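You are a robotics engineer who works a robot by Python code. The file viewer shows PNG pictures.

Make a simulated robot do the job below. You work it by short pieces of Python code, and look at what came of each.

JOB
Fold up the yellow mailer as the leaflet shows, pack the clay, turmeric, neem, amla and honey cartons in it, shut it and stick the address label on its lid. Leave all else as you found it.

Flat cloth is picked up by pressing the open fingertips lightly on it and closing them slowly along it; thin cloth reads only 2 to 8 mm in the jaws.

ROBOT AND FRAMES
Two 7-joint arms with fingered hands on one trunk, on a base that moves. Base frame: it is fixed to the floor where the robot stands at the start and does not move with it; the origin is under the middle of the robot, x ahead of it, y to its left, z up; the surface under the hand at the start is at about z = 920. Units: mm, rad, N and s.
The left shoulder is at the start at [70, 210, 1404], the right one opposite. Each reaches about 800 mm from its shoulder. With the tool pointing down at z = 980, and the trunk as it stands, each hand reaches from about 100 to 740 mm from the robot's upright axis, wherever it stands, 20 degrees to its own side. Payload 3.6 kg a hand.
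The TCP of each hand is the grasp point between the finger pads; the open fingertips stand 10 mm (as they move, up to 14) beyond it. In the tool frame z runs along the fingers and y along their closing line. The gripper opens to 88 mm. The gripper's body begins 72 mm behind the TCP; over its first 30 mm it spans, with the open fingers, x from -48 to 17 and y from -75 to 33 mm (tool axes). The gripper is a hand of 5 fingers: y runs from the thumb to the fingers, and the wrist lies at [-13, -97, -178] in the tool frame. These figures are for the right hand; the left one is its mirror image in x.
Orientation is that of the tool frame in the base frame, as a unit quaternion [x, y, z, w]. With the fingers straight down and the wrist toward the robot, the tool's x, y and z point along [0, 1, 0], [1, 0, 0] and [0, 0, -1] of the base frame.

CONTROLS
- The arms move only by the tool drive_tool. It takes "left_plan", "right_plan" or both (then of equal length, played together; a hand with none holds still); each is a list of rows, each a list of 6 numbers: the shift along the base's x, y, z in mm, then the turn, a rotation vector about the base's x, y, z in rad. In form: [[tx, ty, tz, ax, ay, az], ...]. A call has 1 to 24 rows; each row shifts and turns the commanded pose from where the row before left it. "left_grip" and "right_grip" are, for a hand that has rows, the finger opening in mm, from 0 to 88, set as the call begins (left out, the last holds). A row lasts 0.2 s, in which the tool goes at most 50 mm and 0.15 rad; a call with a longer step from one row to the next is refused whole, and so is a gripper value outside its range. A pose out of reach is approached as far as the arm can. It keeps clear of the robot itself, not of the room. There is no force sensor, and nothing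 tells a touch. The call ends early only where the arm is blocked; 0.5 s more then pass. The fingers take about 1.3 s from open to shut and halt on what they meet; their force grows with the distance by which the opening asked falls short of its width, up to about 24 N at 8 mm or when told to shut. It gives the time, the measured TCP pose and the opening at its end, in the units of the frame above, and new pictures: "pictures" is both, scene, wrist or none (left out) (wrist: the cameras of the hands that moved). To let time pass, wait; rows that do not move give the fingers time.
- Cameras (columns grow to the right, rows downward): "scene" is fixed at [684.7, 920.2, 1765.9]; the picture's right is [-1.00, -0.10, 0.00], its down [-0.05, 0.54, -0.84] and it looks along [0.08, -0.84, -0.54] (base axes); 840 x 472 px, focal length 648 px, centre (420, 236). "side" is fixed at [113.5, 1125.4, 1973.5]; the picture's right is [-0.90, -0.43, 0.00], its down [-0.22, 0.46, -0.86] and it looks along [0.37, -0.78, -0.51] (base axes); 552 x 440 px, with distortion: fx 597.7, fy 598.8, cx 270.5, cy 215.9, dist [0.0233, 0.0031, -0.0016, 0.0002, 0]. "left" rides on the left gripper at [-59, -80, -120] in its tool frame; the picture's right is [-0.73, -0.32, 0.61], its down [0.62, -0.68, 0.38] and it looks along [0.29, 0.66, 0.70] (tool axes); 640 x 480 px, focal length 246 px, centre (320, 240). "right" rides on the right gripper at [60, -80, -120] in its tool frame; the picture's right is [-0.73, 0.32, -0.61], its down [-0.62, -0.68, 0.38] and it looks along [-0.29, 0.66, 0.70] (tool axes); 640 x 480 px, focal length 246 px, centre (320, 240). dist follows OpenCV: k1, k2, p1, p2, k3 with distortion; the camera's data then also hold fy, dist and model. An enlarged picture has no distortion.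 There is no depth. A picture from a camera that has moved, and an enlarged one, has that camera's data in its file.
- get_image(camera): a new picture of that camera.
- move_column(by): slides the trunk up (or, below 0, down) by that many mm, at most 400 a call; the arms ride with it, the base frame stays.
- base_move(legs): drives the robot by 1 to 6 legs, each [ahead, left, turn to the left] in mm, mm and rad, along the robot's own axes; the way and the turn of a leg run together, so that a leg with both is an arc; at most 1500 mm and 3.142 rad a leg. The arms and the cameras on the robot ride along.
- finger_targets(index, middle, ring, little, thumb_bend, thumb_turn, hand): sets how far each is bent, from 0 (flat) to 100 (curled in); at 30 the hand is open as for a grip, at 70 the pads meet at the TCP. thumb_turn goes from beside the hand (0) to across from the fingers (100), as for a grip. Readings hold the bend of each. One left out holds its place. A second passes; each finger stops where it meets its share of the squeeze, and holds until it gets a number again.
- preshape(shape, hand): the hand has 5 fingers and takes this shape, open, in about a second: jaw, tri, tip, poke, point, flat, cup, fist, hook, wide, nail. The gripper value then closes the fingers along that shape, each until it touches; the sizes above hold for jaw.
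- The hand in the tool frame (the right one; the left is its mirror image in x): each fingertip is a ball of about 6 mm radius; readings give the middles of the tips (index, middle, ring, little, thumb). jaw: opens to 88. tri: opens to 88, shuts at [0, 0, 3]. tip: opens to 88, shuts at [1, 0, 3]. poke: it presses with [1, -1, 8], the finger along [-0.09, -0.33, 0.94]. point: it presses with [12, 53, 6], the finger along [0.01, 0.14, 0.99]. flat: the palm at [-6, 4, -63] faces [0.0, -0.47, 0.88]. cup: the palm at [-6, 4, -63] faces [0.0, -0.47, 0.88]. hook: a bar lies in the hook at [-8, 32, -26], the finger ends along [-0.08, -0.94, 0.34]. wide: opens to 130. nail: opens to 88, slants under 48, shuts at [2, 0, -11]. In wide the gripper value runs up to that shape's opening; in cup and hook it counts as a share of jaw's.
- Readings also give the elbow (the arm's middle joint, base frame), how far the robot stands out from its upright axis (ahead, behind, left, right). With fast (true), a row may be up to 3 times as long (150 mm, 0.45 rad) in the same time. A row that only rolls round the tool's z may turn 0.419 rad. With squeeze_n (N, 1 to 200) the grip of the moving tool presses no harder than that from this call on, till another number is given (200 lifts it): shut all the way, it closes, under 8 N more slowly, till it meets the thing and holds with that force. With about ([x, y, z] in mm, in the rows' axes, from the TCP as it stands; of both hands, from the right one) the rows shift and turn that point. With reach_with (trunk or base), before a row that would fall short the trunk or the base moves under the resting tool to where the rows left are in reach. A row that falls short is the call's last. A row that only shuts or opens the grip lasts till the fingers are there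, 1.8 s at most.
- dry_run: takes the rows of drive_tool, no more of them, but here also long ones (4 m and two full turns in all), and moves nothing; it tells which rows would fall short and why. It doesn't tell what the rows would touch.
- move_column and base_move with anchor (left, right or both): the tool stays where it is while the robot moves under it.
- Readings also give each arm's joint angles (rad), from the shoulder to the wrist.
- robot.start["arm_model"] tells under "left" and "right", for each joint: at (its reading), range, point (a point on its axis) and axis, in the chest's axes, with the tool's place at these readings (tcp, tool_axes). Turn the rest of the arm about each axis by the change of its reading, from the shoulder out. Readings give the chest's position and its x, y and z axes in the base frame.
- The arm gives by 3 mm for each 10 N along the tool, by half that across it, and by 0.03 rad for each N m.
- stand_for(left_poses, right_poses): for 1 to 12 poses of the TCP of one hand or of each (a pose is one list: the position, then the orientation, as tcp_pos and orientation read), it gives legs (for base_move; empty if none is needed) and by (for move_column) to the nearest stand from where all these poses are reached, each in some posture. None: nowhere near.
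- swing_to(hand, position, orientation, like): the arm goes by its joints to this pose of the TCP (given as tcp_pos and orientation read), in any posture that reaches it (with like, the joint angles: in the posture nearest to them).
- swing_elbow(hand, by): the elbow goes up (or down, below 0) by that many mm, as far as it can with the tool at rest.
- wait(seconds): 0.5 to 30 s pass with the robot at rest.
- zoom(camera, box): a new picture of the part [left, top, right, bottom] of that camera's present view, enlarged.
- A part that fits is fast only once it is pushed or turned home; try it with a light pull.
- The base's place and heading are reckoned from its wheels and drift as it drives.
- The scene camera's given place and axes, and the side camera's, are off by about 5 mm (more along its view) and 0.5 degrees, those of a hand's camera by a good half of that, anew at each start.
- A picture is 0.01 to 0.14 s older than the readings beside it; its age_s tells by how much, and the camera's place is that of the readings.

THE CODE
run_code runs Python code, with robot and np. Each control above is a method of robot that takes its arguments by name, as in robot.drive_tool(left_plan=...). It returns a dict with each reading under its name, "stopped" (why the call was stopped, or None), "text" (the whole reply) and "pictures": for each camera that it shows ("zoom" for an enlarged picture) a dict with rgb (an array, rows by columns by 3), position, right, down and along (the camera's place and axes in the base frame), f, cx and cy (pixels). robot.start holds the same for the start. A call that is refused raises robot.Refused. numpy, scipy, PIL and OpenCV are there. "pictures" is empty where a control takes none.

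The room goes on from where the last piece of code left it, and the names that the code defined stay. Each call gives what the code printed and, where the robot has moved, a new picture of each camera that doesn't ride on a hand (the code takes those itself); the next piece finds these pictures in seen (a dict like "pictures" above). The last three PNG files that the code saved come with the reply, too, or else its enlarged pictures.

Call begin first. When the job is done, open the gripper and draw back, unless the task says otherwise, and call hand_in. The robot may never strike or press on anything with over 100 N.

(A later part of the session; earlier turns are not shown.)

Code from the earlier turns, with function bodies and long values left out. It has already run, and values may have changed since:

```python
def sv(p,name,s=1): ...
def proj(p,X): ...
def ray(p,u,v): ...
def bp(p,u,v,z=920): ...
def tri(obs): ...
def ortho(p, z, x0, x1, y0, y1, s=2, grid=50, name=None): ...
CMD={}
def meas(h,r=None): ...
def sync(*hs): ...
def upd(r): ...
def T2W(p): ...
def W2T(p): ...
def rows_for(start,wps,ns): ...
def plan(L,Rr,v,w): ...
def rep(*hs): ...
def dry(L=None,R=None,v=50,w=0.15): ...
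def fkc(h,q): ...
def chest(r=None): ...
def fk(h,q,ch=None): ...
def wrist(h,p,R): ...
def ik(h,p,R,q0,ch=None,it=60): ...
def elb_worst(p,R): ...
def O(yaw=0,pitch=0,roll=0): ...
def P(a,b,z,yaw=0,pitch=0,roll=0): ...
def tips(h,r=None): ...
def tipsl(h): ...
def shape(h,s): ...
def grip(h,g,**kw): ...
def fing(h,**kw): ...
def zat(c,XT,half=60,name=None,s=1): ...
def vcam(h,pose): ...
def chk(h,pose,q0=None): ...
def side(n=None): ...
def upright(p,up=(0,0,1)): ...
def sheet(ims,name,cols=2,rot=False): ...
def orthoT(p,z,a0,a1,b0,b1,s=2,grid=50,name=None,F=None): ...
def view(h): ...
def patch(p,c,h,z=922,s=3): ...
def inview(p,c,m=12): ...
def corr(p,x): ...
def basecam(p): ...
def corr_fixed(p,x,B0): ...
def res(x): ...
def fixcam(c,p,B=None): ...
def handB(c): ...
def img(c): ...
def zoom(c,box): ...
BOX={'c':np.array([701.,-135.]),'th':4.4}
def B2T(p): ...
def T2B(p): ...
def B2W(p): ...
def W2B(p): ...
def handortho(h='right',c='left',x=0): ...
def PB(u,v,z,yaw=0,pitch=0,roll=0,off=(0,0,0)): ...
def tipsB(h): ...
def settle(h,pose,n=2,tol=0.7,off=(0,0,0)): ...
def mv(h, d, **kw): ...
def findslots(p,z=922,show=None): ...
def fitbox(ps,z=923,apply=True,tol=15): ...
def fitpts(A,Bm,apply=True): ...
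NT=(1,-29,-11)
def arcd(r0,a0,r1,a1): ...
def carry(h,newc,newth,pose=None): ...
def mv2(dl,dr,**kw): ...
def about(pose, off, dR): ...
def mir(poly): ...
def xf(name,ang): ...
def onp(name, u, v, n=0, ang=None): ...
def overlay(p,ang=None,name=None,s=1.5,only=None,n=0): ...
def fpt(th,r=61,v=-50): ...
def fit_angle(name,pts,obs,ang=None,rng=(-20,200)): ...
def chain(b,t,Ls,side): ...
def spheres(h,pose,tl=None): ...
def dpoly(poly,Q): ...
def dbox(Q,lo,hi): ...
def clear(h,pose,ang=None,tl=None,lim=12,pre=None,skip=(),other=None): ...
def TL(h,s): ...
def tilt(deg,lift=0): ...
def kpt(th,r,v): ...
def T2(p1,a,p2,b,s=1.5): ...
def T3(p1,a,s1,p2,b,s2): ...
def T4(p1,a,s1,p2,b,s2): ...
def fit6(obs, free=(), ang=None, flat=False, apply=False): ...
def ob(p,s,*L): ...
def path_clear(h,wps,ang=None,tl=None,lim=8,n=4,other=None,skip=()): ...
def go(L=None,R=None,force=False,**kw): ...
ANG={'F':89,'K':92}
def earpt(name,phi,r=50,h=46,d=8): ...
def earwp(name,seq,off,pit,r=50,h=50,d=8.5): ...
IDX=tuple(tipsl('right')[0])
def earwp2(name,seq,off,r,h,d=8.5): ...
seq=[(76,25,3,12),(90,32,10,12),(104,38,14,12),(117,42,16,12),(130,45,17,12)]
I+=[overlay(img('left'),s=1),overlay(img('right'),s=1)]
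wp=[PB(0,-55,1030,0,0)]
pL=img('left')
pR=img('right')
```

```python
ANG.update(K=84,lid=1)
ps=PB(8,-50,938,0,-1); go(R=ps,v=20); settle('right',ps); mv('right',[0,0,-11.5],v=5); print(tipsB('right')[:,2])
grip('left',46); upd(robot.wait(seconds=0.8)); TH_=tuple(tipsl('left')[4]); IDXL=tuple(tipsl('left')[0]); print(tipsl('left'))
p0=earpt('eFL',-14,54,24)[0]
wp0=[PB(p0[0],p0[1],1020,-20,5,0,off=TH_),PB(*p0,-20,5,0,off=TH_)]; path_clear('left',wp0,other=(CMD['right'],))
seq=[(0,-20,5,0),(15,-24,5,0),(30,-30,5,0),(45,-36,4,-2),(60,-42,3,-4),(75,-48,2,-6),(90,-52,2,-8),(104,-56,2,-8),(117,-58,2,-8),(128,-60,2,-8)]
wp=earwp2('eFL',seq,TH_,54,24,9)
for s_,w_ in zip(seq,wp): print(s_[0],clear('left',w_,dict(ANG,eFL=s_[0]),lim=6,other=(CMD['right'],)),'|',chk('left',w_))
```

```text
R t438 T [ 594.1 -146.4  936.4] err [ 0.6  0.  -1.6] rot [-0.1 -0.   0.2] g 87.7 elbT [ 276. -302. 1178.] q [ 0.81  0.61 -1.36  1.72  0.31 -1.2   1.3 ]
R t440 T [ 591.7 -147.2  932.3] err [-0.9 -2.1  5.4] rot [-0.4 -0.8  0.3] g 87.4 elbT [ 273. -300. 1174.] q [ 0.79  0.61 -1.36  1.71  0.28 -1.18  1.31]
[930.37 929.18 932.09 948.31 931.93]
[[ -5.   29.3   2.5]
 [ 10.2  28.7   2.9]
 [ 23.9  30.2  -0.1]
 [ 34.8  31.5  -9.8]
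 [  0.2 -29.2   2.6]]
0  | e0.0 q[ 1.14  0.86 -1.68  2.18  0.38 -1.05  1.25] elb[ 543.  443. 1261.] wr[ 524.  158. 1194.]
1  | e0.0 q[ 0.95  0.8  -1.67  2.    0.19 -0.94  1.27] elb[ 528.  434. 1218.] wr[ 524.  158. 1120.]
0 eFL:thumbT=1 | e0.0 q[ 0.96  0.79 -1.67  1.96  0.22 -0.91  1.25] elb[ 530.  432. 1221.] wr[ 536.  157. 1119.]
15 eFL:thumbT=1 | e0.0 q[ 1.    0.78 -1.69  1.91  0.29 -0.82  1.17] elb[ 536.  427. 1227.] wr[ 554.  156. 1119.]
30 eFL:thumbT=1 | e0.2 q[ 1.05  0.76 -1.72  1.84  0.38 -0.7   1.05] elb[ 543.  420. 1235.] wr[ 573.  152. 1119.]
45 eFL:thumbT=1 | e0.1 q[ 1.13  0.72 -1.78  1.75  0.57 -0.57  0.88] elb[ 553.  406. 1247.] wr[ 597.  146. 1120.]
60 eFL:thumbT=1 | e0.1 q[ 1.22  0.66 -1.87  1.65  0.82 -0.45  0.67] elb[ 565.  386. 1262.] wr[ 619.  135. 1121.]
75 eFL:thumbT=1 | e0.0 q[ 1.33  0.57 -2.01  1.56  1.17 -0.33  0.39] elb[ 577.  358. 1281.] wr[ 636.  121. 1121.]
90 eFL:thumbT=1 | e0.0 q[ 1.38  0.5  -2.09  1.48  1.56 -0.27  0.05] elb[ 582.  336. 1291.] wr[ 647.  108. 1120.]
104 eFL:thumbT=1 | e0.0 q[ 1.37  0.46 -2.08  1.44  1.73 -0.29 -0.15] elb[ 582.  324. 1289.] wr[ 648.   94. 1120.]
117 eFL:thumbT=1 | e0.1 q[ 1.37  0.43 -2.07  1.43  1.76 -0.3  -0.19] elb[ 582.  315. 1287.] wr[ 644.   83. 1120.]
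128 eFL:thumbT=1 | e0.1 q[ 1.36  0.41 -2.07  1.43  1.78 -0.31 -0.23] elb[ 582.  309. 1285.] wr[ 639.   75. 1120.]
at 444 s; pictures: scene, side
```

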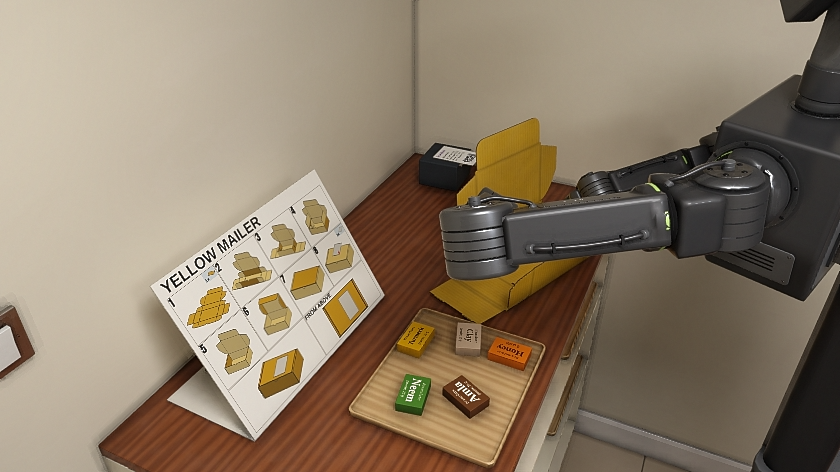

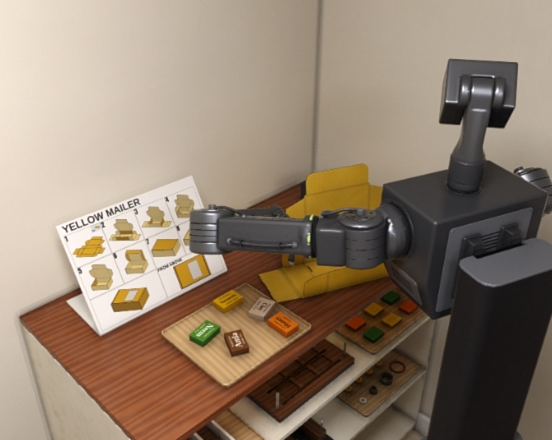

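```python
go(L=wp0,v=20); go(L=wp[:4],v=5); rep('right')
ANG['eFL']=45; sheet([overlay(img('left'),s=1),overlay(img('right'),s=1)],'a.png')
```

```text
L t446 T [595.2  74.3 951.1] err [-3.2  0.4  0.3] rot [ 0.1 -0.1 -0.1] g 45.9 elbT [ 535.  430. 1228.] q [ 1.    0.8  -1.74  2.02  0.18 -0.93  1.33]
L t449 T [636.3  43.9 951.3] err [-2.6  0.4  1.4] rot [ 0.1 -0.3  0.2] g 46.4 elbT [ 556.  403. 1263.] q [ 1.2   0.72 -1.88  1.77  0.51 -0.54  1.  ]
R t449 T [ 592.2 -147.1  932.8] err [-0.4 -2.1  5.9] rot [-0.5 -1.2  0.3] g 87.9 elbT [ 271. -296. 1176.] q [ 0.79  0.61 -1.36  1.71  0.27 -1.18  1.31]
at 449 s; pictures: scene, side, a.png
```

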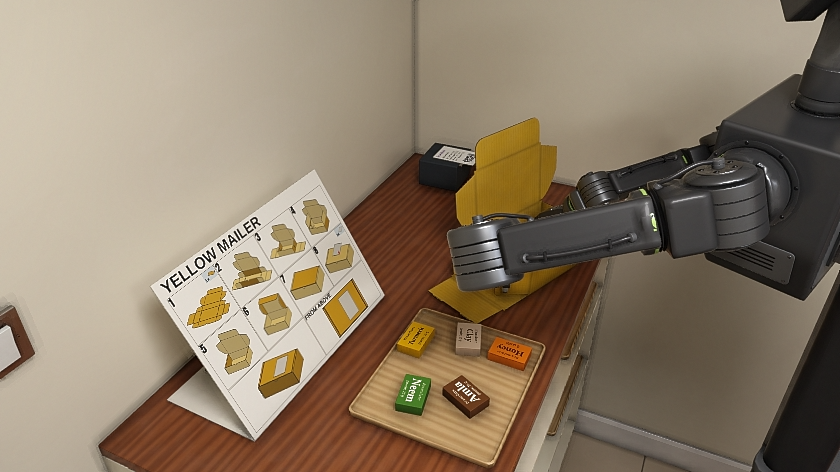

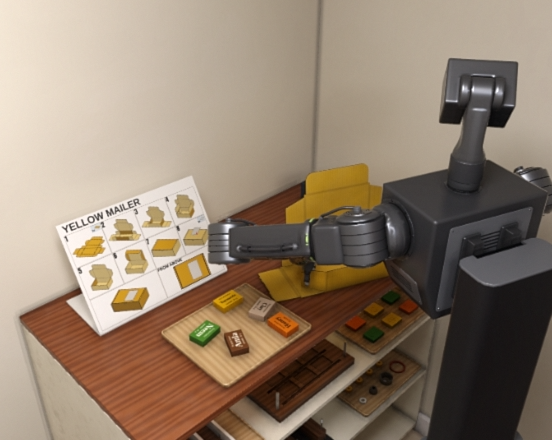

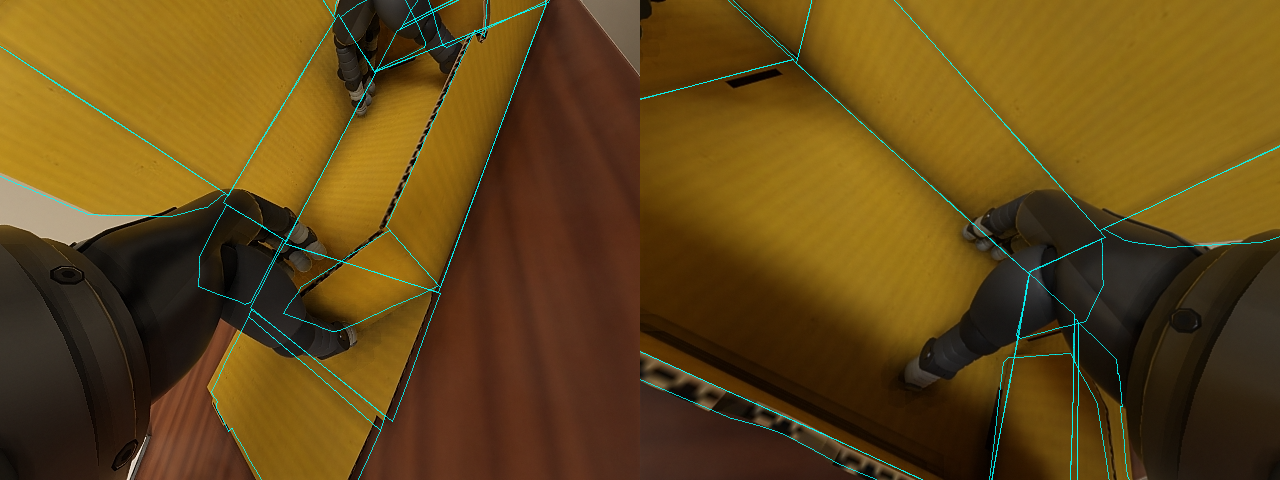

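```python
BOX['th']-=1.0; BOX['c']=BOX['c']+[1,0]
wp=earwp2('eFL',seq,TH_,54,24,9)
go(L=wp[4:],v=6); robot.wait(seconds=1); ANG['eFL']=128; I=[overlay(img('left'),s=1)]
go(L=[wp[7],wp[6],wp[4]],v=8); ANG['eFL']=90
mv('left',[0,0,75],quiet=True); pL=img('left'); fitbox([pL,img('right')]); I.append(overlay(pL,s=1))
p0=earpt('eKL',-14,55,24)[0]
wp0=[PB(40,205,1020,0,0,-10,off=IDXL),PB(p0[0],205,1020,0,0,-10,off=IDXL),PB(p0[0],200,p0[2]+4,0,-3,-12,off=IDXL),PB(*p0,0,-3,-12,off=IDXL)]; path_clear('left',wp0,other=(CMD['right'],))
seq=[(0,0,-3,-12),(15,-3,-3,-12),(30,-8,-3,-12),(45,-14,-3,-12),(60,-19,-2,-12),(76,-25,3,-12),(90,-32,10,-12),(104,-38,14,-12),(116,-42,16,-12),(126,-45,17,-12)]
wp=earwp2('eKL',seq,IDXL,54,25)
for s_,w_ in zip(seq,wp): print(s_[0],clear('left',w_,dict(ANG,eKL=s_[0]),lim=6,other=(CMD['right'],)),'|',chk('left',w_))
sheet(I,'a.png')
```

```text
L t453 T [617.3 -32.3 948.5] err [-1.   0.2 -0.3] rot [-0.  -0.3 -0. ] g 46.3 elbT [ 584.  242. 1355.] q [ 1.65  0.19 -2.57  1.46  0.8   0.15  1.12]
L t456 T [645.6  30.5 949.3] err [ 0.1  2.2 -0.1] rot [ 0.  -0.2 -0. ] g 46.3 elbT [ 582.  355. 1313.] q [ 1.48  0.58 -2.23  1.67  0.58 -0.28  1.12]
n 2 shift [0.9 0.6] turn 0.00 res 1.1
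{'c': array([607.02, -96.89]), 'th': np.float64(-23.172072843740835)}
0  | e0.0 q[ 1.54  0.8  -2.06  1.86  0.66 -0.74  1.57] elb[ 568.  421. 1334.] wr[ 628.  170. 1195.]
1  | e0.1 q[ 1.6   0.64 -2.14  1.58  0.86 -0.59  1.46] elb[ 582.  376. 1346.] wr[ 683.  146. 1195.]
2  | e0.0 q[ 1.43  0.56 -2.13  1.38  0.87 -0.47  1.43] elb[ 582.  351. 1301.] wr[ 692.  144. 1126.]
3  | e0.0 q[ 1.39  0.5  -2.08  1.37  0.82 -0.53  1.48] elb[ 582.  333. 1290.] wr[ 679.  113. 1122.]
0 eKL:midT=1 | e0.1 q[ 1.39  0.54 -2.06  1.44  0.77 -0.56  1.51] elb[ 581.  346. 1290.] wr[ 669.  121. 1125.]
15 eKL:idxT=1 | e0.0 q[ 1.4   0.58 -2.07  1.5   0.75 -0.54  1.49] elb[ 580.  357. 1293.] wr[ 661.  131. 1126.]
30 eKL:idxT=1 | e0.0 q[ 1.42  0.6  -2.11  1.54  0.76 -0.49  1.43] elb[ 580.  364. 1300.] wr[ 656.  140. 1128.]
45 eKL:idxT=1 | e0.0 q[ 1.46  0.6  -2.17  1.57  0.8  -0.42  1.35] elb[ 581.  364. 1309.] wr[ 654.  145. 1129.]
60 eKL:idxT=1 | e0.0 q[ 1.47  0.6  -2.19  1.59  0.79 -0.37  1.3 ] elb[ 581.  365. 1311.] wr[ 648.  147. 1128.]
76 eKL:idx2=-0 | e0.1 q[ 1.39  0.65 -2.11  1.62  0.63 -0.32  1.27] elb[ 575.  379. 1294.] wr[ 639.  154. 1118.]
90 eKL:idx2=-2 | e0.1 q[ 1.28  0.69 -2.    1.6   0.47 -0.21  1.22] elb[ 566.  392. 1270.] wr[ 636.  165. 1100.]
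104 eKL:idx2=-4 | e0.2 q[ 1.25  0.67 -1.99  1.54  0.45 -0.08  1.15] elb[ 565.  388. 1262.] wr[ 643.  165. 1089.]
116 eKL:idx2=-4 SL:thumbT=4 | e0.0 q[ 1.26  0.63 -2.02  1.48  0.47  0.02  1.1 ] elb[ 568.  377. 1262.] wr[ 650.  160. 1083.]
126 eKL:idx2=-5 SL:thumbT=3 | e0.0 q[ 1.29  0.59 -2.07  1.42  0.52  0.1   1.06] elb[ 572.  362. 1265.] wr[ 659.  153. 1080.]
at 457 s; pictures: scene, side, a.png
```

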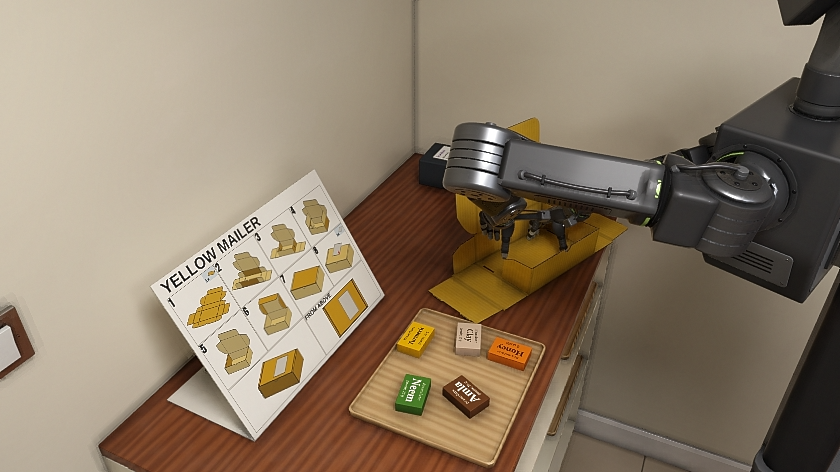

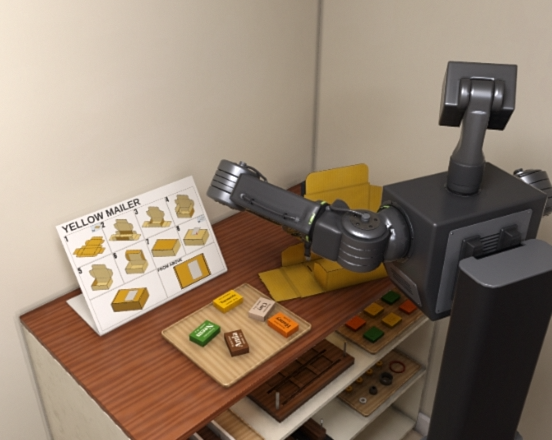

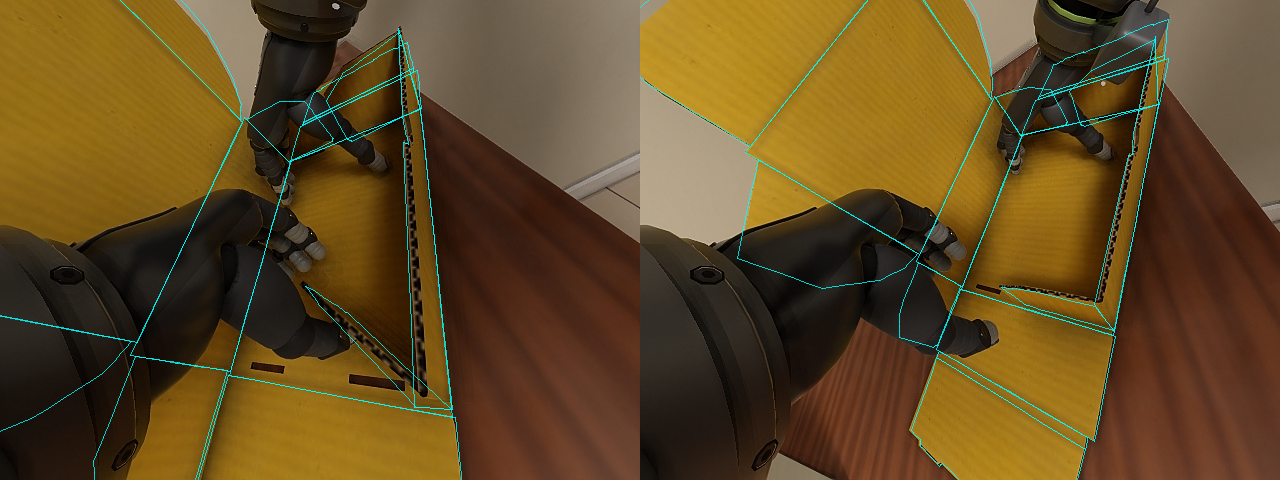

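```python
go(L=wp0,v=22); go(L=wp[:4],v=5); rep('right')
ANG['eKL']=45; sheet([overlay(img('left'),s=1),overlay(img('right'),s=1)],'a.png')
```

```text
L t461 T [739.   33.7 945.3] err [-1.3  0.2 -0.8] rot [ 0.2 -0.3  0.2] g 46.3 elbT [ 583.  335. 1294.] q [ 1.4   0.51 -2.09  1.4   0.78 -0.54  1.52]
L t464 T [693.2  53.4 951.4] err [-0.4  0.3 -1.3] rot [ 0.3 -0.4  0.3] g 46.4 elbT [ 580.  368. 1308.] q [ 1.44  0.62 -2.14  1.6   0.75 -0.45  1.37]
R t464 T [ 593.5 -147.   931.1] err [ 0.8 -1.9  4.2] rot [-0.6 -1.2  0.3] g 87.9 elbT [ 272. -298. 1173.] q [ 0.8   0.61 -1.37  1.73  0.28 -1.19  1.31]
at 464 s; pictures: scene, side, a.png
```

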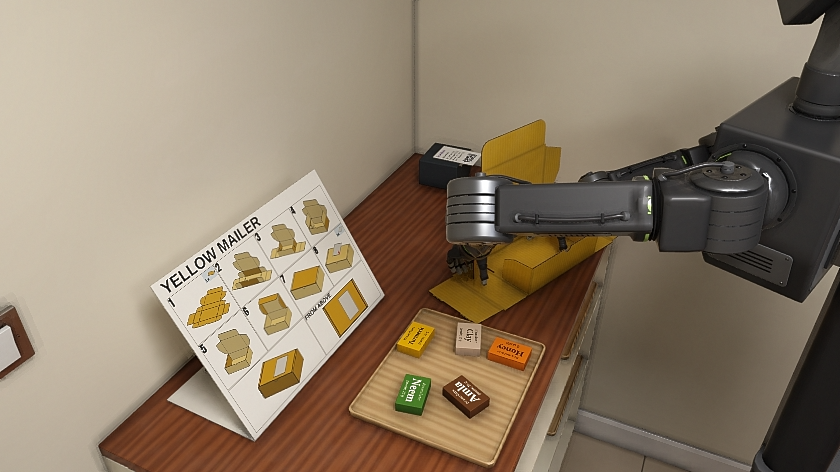

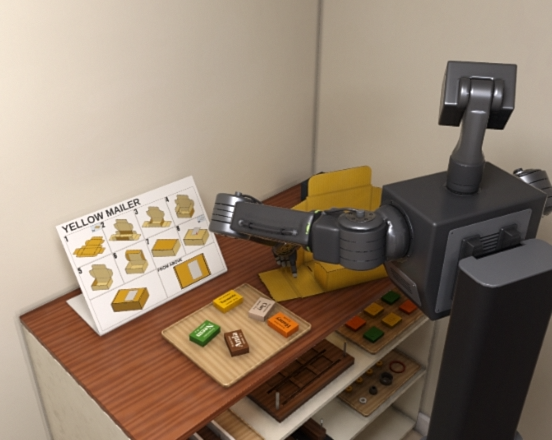

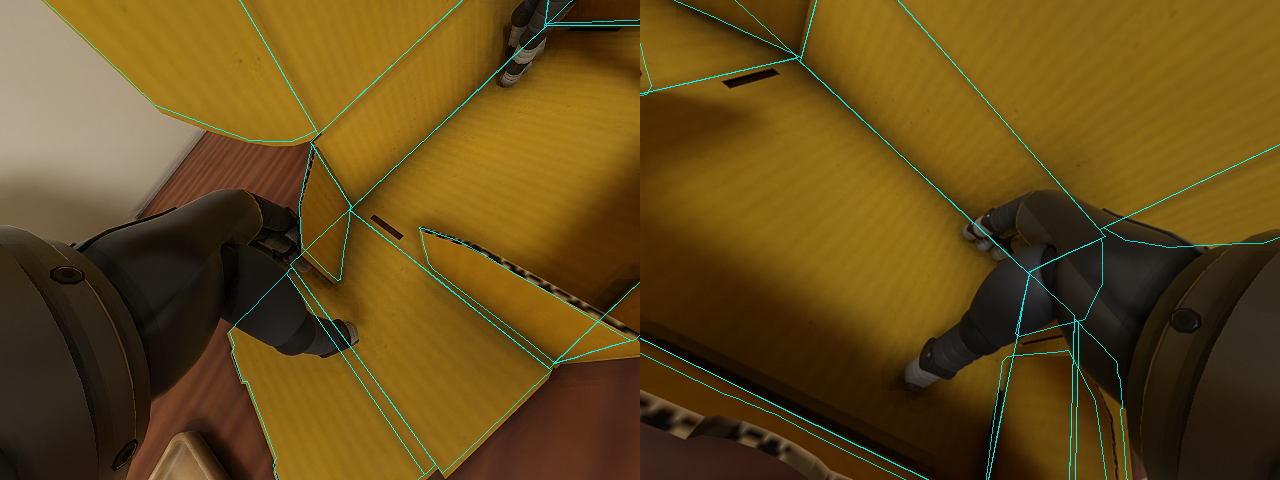

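```python
go(L=wp[4:],v=6); robot.wait(seconds=1)
go(L=earwp2('eKL',[(108,-40,14,-12),(88,-34,10,-12),(68,-28,6,-12)],IDXL,54,26),v=8)
mv('left',[-8,20,10],quiet=True); mv('left',[0,0,70],quiet=True)
go(L=PB(-30,200,1040,-50,5))
ANG['eKL']=90; pL=img('left'); fitbox([pL,img('right')]); overlay(pL,name='a.png'); zc=zoom('scene',[400,100,680,340]); overlay(zc,name='b.png')
```

```text
L t467 T [665.2   3.6 943.3] err [-0.6  1.1 -0.9] rot [ 0.1 -0.   0.3] g 46.4 elbT [ 570.  369. 1260.] q [ 1.26  0.61 -2.03  1.44  0.36  0.07  1.18]
L t471 T [677.1  49.4 950.9] err [-2.7  1.1  0.3] rot [ 0.  -0.2  0. ] g 46.6 elbT [ 575.  388. 1295.] q [ 1.39  0.68 -2.13  1.61  0.46 -0.24  1.37]
L t474 T [ 657.2  100.2 1040.8] err [-1.   1.4  0.8] rot [ 0.  -0.5  0.1] g 46.6 elbT [ 568.  407. 1416.] q [ 1.93  0.73 -2.57  1.91  0.58 -0.09  1.09]
too few []
at 473 s; pictures: scene, side, a.png, b.png
```

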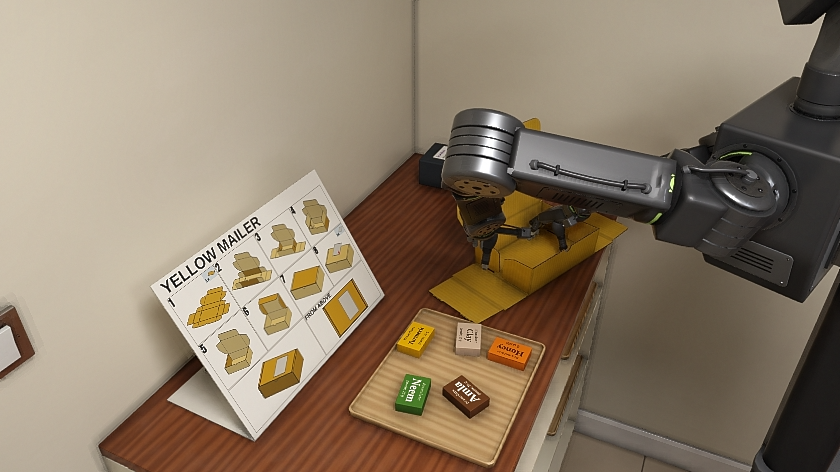

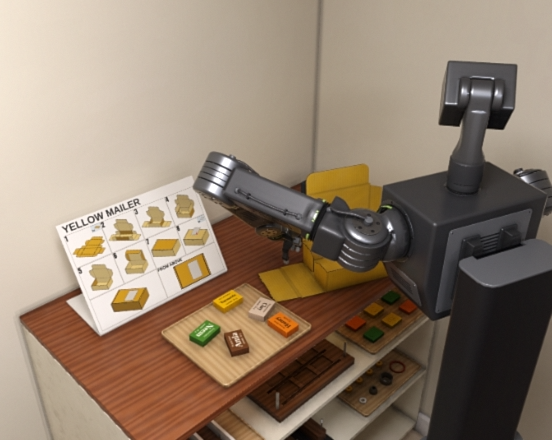

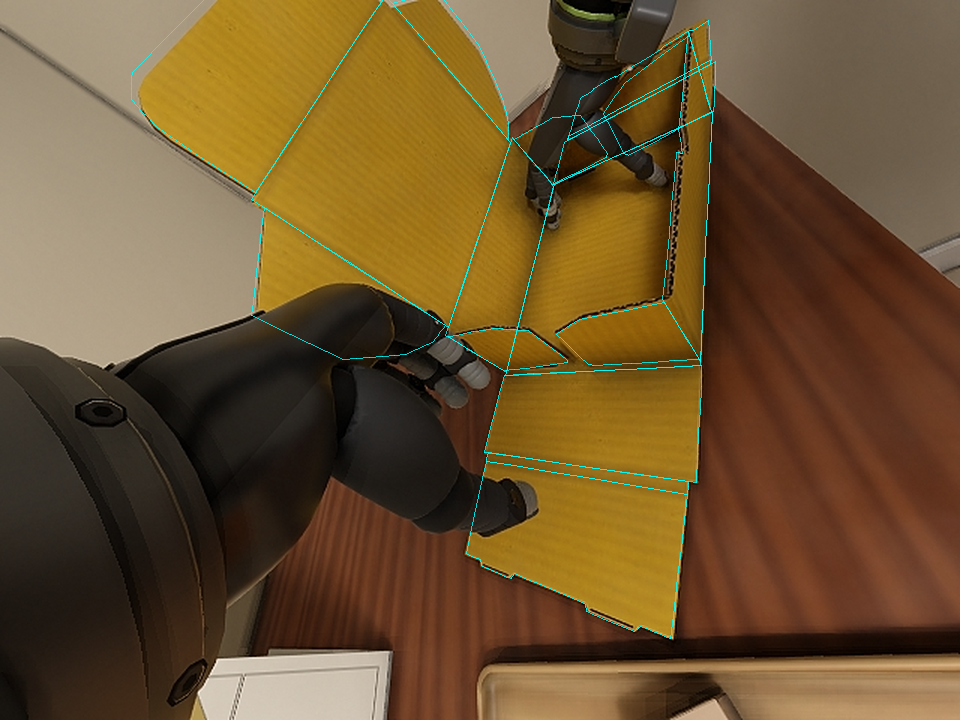

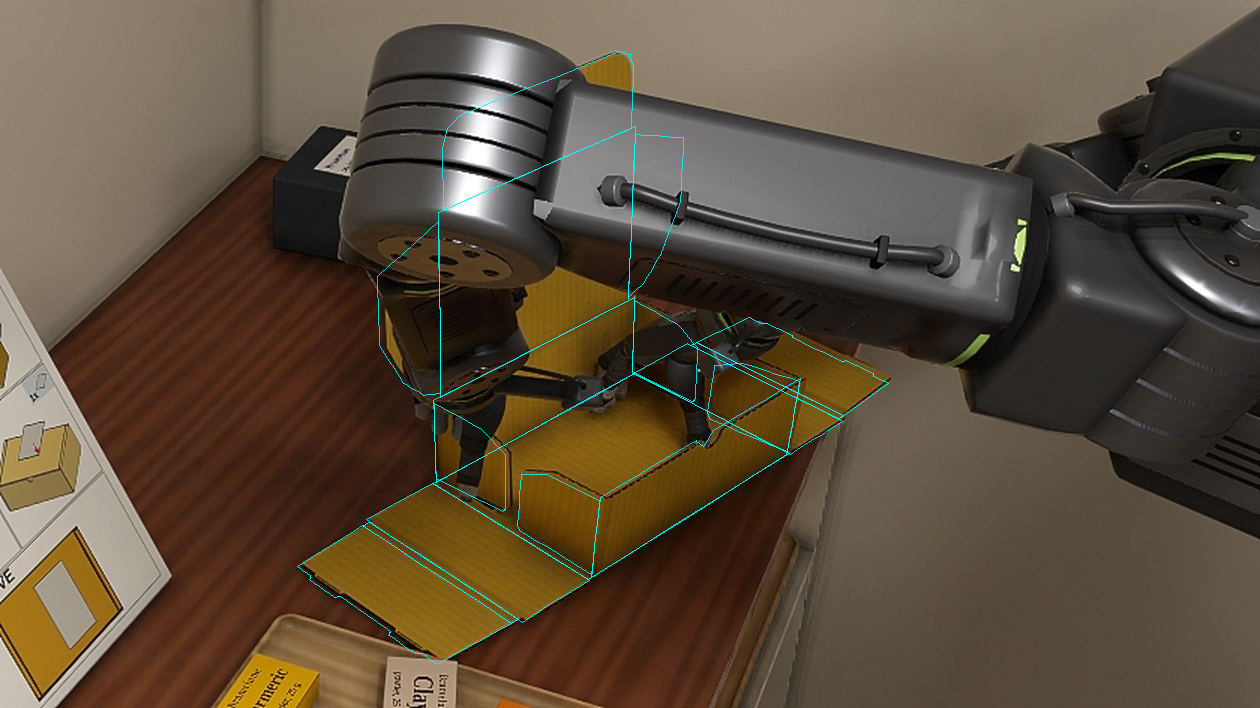

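```python
ANG.update(F=89,K=85,eFL=92,eKL=90)
mv('right',[0,0,10],v=5,quiet=True); mv('right',[-5,0,85],quiet=True)
go(R=PB(-50,-220,1030,45,15))
shape('right','nail'); grip('right',46)
grip('left',80)
wp=[PB(-8,45,1035,-70,-1),PB(-8,45,938,-70,-1)]; path_clear('left',wp,other=(CMD['right'],)); go(L=wp); settle('left',wp[-1]); mv('left',[0,0,-11.5],v=5)
def spt(side,th,r,u): 
    sg=1 if side=='L' else -1
    return (u,sg*(118.5+r*np.cos(np.radians(th))),921.5+r*np.sin(np.radians(th)))
print(B2T(spt('R',-4.5,135,-62)))
wp0=[PB(-80,-275,1000,58,25,off=NT),PB(-80,-275,910,58,25,off=NT),PB(*spt('R',-4.7,135,-62),58,25,off=NT)]; path_clear('right',wp0)
pR=img('right'); fitbox([pR,img('left')]); overlay(pR,name='a.png')
```

```text
Traceback (most recent call last):
  File "code78", line 3, in <module>
    go(R=PB(-50,-220,1030,45,15))
    ~~^^^^^^^^^^^^^^^^^^^^^^^^^^^
  File "code62", line 11, in go
    raise RuntimeError('precheck %s e%.1f elb%s wr%s q%s at %s'%(h,e,eb.round(0),wr.round(0),q.round(2),W2T(p).round(0)))
RuntimeError: precheck right e0.2 elb[ 104. -393. 1329.] wr[ 350. -343. 1177.] q[ 1.32  1.42 -1.92  1.99  1.61 -0.16 -0.38] at [ 474. -279. 1030.]
at 475 s; pictures: scene, side
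```

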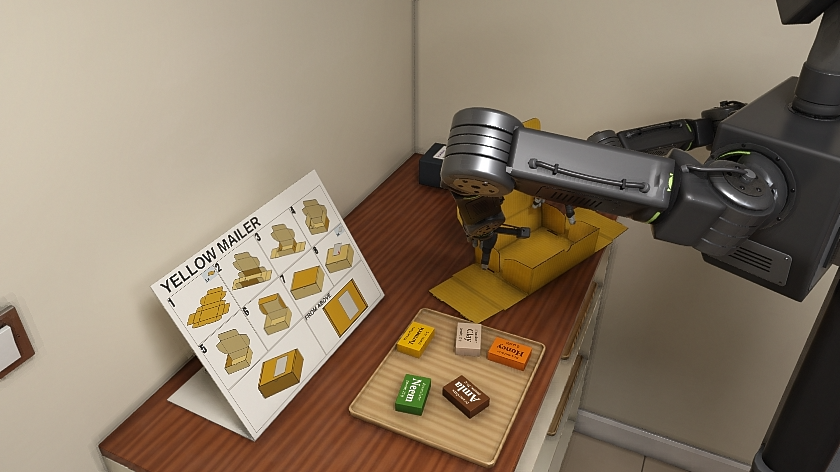

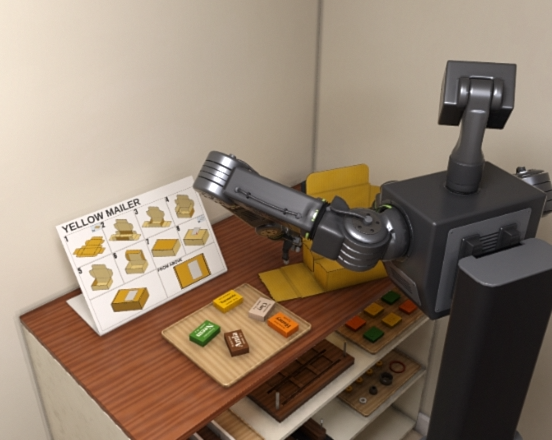

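```python
go(R=PB(-30,-150,1030,20,12)); upd(robot.swing_elbow(hand='right',by=-80)); rep('right')
go(R=PB(-50,-220,1030,45,15)); upd(robot.swing_elbow(hand='right',by=-60)); rep('right')
shape('right','nail'); grip('right',46)
grip('left',80)
wp=[PB(-8,45,1035,-70,-1),PB(-8,45,938,-70,-1)]; path_clear('left',wp,other=(CMD['right'],)); go(L=wp); settle('left',wp[-1]); mv('left',[0,0,-11.5],v=5)
def spt(side,th,r,u): 
    sg=1 if side=='L' else -1
    return (u,sg*(118.5+r*np.cos(np.radians(th))),921.5+r*np.sin(np.radians(th)))
print(B2T(spt('R',-4.5,135,-62)))
wp0=[PB(-80,-275,1000,58,25,off=NT),PB(-80,-275,910,58,25,off=NT),PB(*spt('R',-4.7,135,-62),58,25,off=NT)]; path_clear('right',wp0)
pR=img('right'); pL=img('left'); fitbox([pR,pL]); overlay(pR,name='a.png'); overlay(pL,name='b.png')
```

```text
R t478 T [ 521.3 -224.  1030.1] err [ 0.8 -1.   0.1] rot [0.1 0.1 0.2] g 87.8 elbT [ 152. -383. 1266.] q [ 0.85  1.18 -1.38  2.17  0.29 -0.79  1.14]
R t479 T [ 521.  -223.9 1030.3] err [ 0.6 -0.9  0.3] rot [0.2 0.2 0.2] g 87.8 elbT [ 123. -348. 1190.] q [ 0.26  1.02 -0.67  2.18  0.41 -0.91  0.74]
R t480 T [ 472.9 -282.1 1030.1] err [-1.6 -2.6  0.1] rot [ 0.1 -0.2  0.1] g 87.8 elbT [  83. -388. 1297.] q [ 0.43  1.41 -0.94  2.    1.55 -0.3  -0.41]
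R t482 T [ 472.9 -281.8 1030. ] err [-1.6 -2.4  0. ] rot [ 0.1 -0.2  0.1] g 87.8 elbT [  61. -363. 1237.] q [-0.08  1.21 -0.28  1.99  1.45 -0.53 -0.46]
0  | e0.0 q[ 1.87  0.16 -2.52  1.58 -0.26  0.17  2.1 ] elb[ 576.  236. 1424.] wr[ 635.   40. 1215.]
1 1.00[base:midT=4 table:midT=7] | e0.0 q[ 1.6   0.11 -2.53  1.36  0.05  0.13  1.69] elb[ 579.  219. 1343.] wr[ 635.   41. 1118.]
L t488 T [614.4 -52.7 938.1] err [-3.  -0.4  0.1] rot [-0.  -0.3 -0. ] g 79.1 elbT [ 586.  271. 1295.] q [ 1.44  0.3  -2.18  1.41  1.78 -0.3  -0.33]
L t490 T [618.4 -52.4 931. ] err [-1.7  0.3  4.3] rot [-1.  -0.5  0.1] g 77.8 elbT [ 580.  274. 1284.] q [ 1.4   0.31 -2.14  1.38  1.79 -0.3  -0.39]
[ 450.43 -305.16  910.91]
0  | e0.0 q[-0.19  1.11 -0.15  1.74  2.15 -0.72 -1.37] elb[  50. -345. 1206.] wr[ 325. -405. 1123.]
1 1.00[IR:idxT=5] | e0.0 q[-0.09  0.88 -0.24  1.46  2.09 -0.82 -1.59] elb[  72. -310. 1147.] wr[ 325. -405. 1033.]
2 0.25[IR:idxT=5 table:idxT=8] 0.50[IR:thumbT=4] 0.75[IR:thumb2=1] 1.00[IR:thumb2=-1] | e0.0 q[-0.01  0.84 -0.3   1.45  2.03 -0.79 -1.53] elb[  90. -308. 1139.] wr[ 350. -392. 1033.]
too few []
at 490 s; pictures: scene, side, a.png, b.png
```

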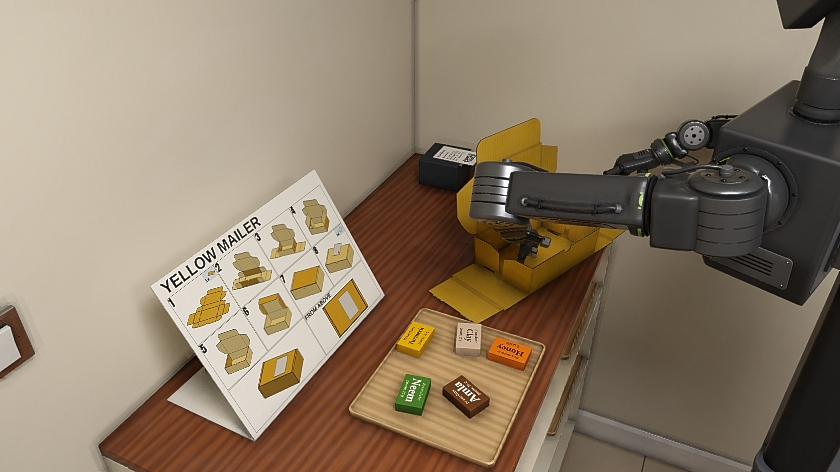

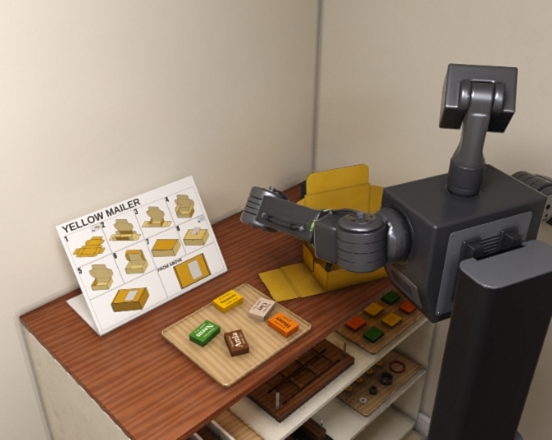

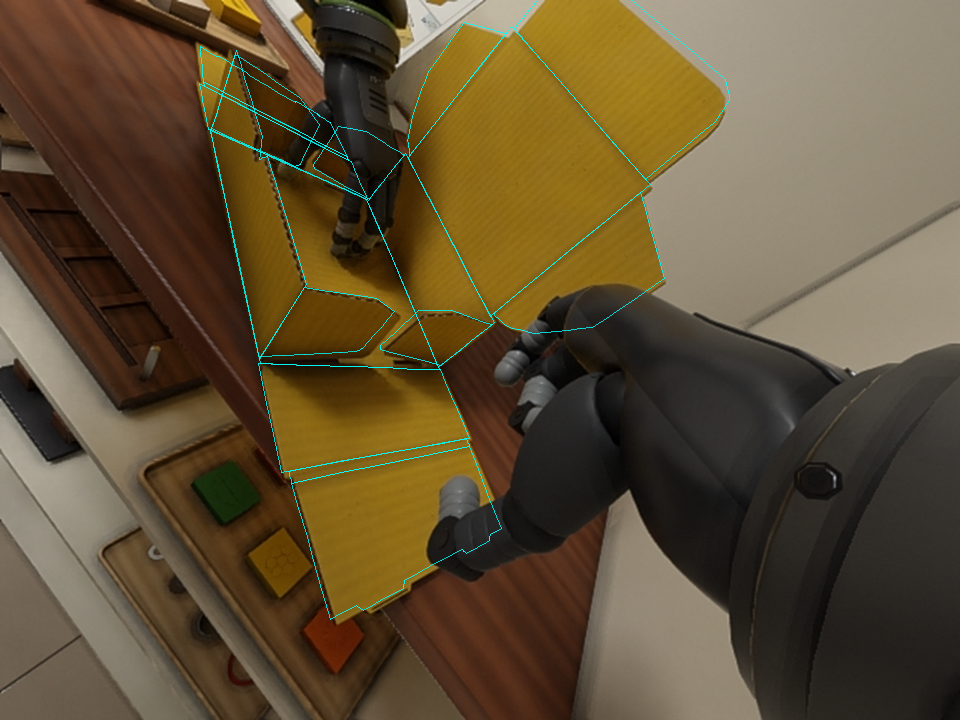

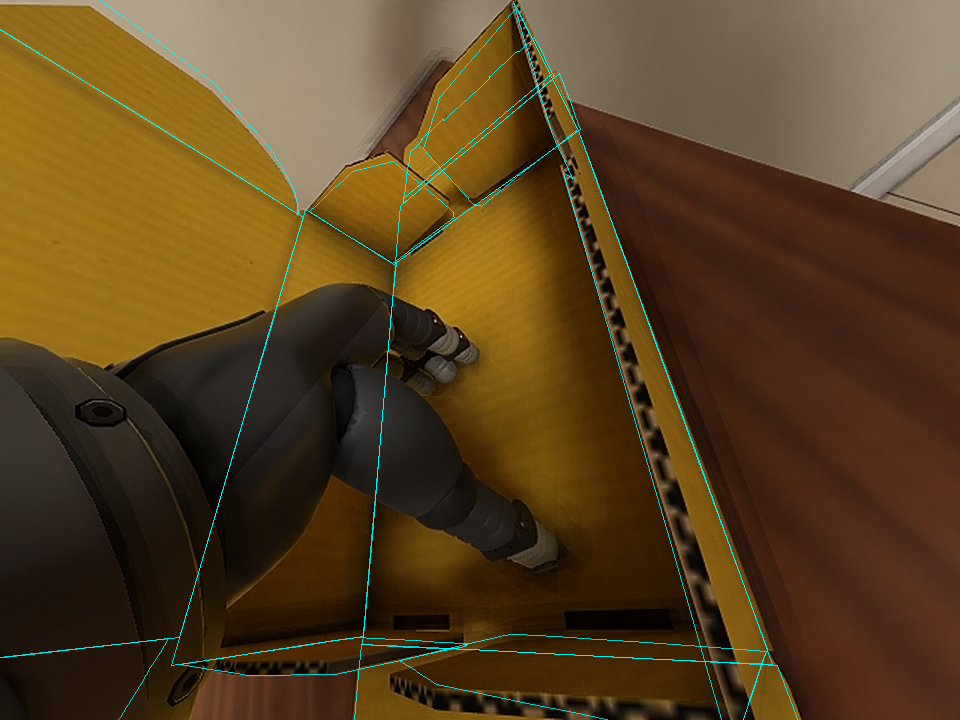

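```python
go(R=wp0[0]); go(R=wp0[1],v=20); settle('right',wp0[1],off=NT); go(R=wp0[2],v=6); print(tipsB('right')[4])
go(R=[PB(*spt('R',th,r_,u_),58,25,off=NT) for th,r_,u_ in ((0,135,-62),(5,133,-61),(12,131,-60),(20,130,-59),(30,129,-58),(42,128,-57))],v=8); print(tipsB('right')[4])
ANG['SR']=40; ANG['TR']=8; ANG['IR']=8
overlay(img('right'),name='a.png'); overlay(img('left'),name='b.png')
```

```text
R t491 T [ 450.6 -303.  1001.7] err [-0.6 -1.6 -0.6] rot [0.1 0.1 0.1] g 47.6 elbT [  48. -337. 1194.] q [-0.21  1.04 -0.07  1.74  2.05 -0.78 -1.32]
R t494 T [ 451.8 -303.   912.3] err [ 0.5 -1.6  0. ] rot [-0.2  0.   0. ] g 47.6 elbT [  70. -307. 1139.] q [-0.1   0.84 -0.18  1.47  2.02 -0.85 -1.56]
R t495 T [ 477.  -290.9  913.1] err [ 0.6 -2.6  0.4] rot [-0.2  0.   0. ] g 47.6 elbT [  88. -302. 1132.] q [-0.02  0.81 -0.24  1.46  1.96 -0.82 -1.5 ]
[ -60.5  -257.26  910.09]
R t499 T [ 498.4 -255.6 1009.8] err [ 1.8 -1.6  0.4] rot [-0.3 -0.  -0.1] g 46.1 elbT [  80. -336. 1177.] q [-0.    1.   -0.28  1.82  1.84 -0.69 -1.08]
[ -54.79 -216.31 1006.81]
at 499 s; pictures: scene, side, a.png, b.png
```

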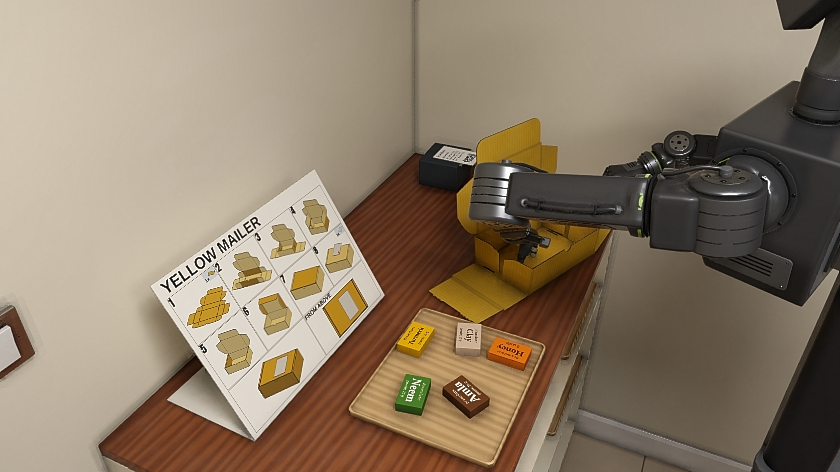

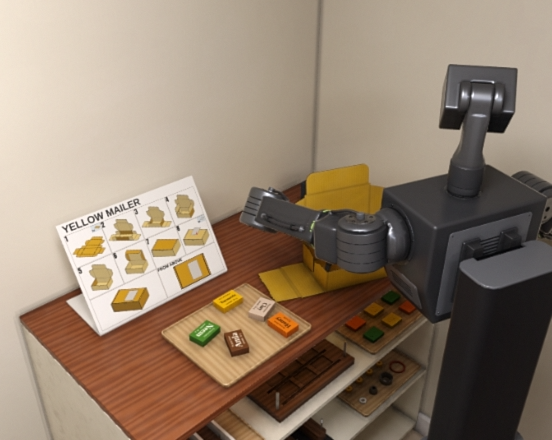

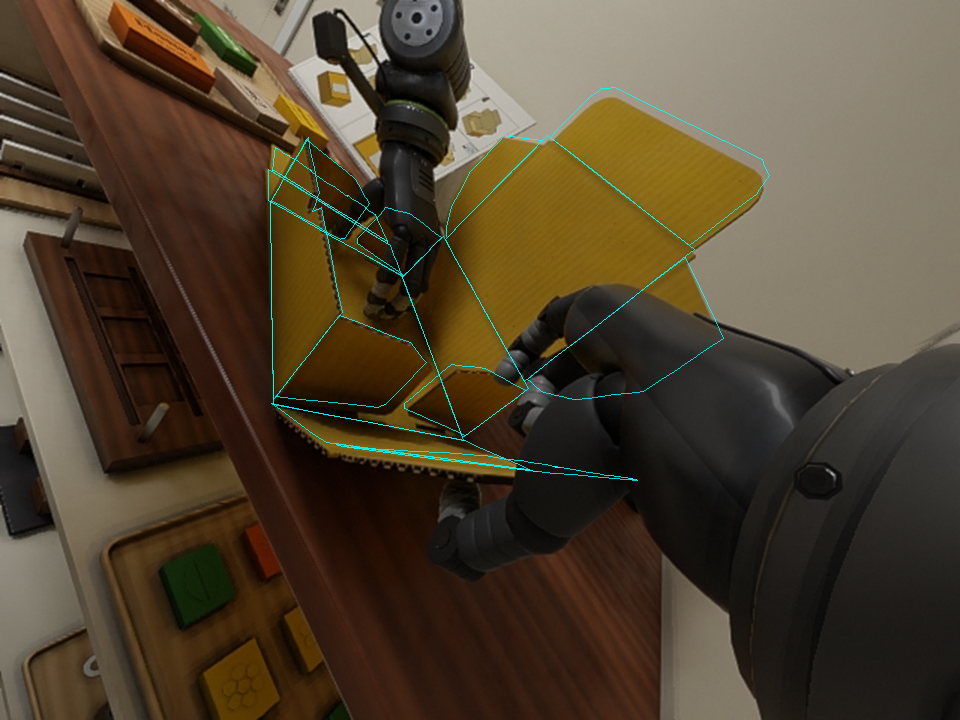

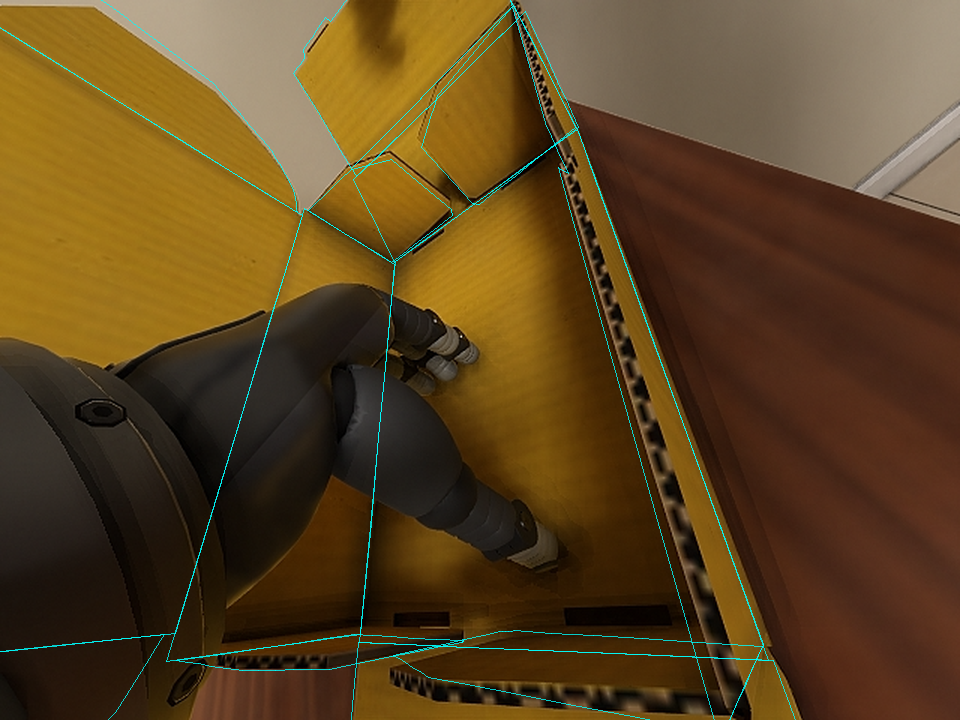

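```python
go(R=[PB(*spt('R',th,r_,u_),yw,pt,off=NT) for th,r_,u_,yw,pt in ((55,130,-52,62,24),(68,130,-46,68,22),(80,130,-40,72,20),(91,129,-36,75,18))],v=8); print(tipsB('right')[4]); robot.wait(seconds=1)
ANG.update(SR=90,TR=6,IR=6); I=[overlay(img('right'),s=1),overlay(img('left'),s=1)]
go(R=[PB(*spt('R',th,r_,u_),yw,pt,off=NT) for th,r_,u_,yw,pt in ((75,131,-40,72,20),(60,134,-46,68,22),(42,138,-52,62,24),(38,165,-52,58,22))],v=10); robot.wait(seconds=1)
ANG.update(SR=55,TR=0,IR=0); pR=img('right');pL=img('left'); I+=[overlay(pR,s=1),overlay(pL,s=1)]; sheet(I,'a.png')
```

```text
R t503 T [ 548.3 -168.  1049. ] err [ 0.2 -2.1  0. ] rot [ 0.1 -0.2 -0. ] g 45.5 elbT [ 177. -333. 1161.] q [ 0.44  0.83 -0.57  1.82  1.59 -0.99 -0.84]
[ -34.49 -119.01 1050.34]
R t508 T [ 487.4 -290.1 1024.5] err [-0.  -2.1  0.8] rot [ 0.  -0.2  0.1] g 46.2 elbT [  79. -350. 1200.] q [ 0.01  1.08 -0.26  1.78  1.92 -0.74 -1.1 ]
at 509 s; pictures: scene, side, a.png
```

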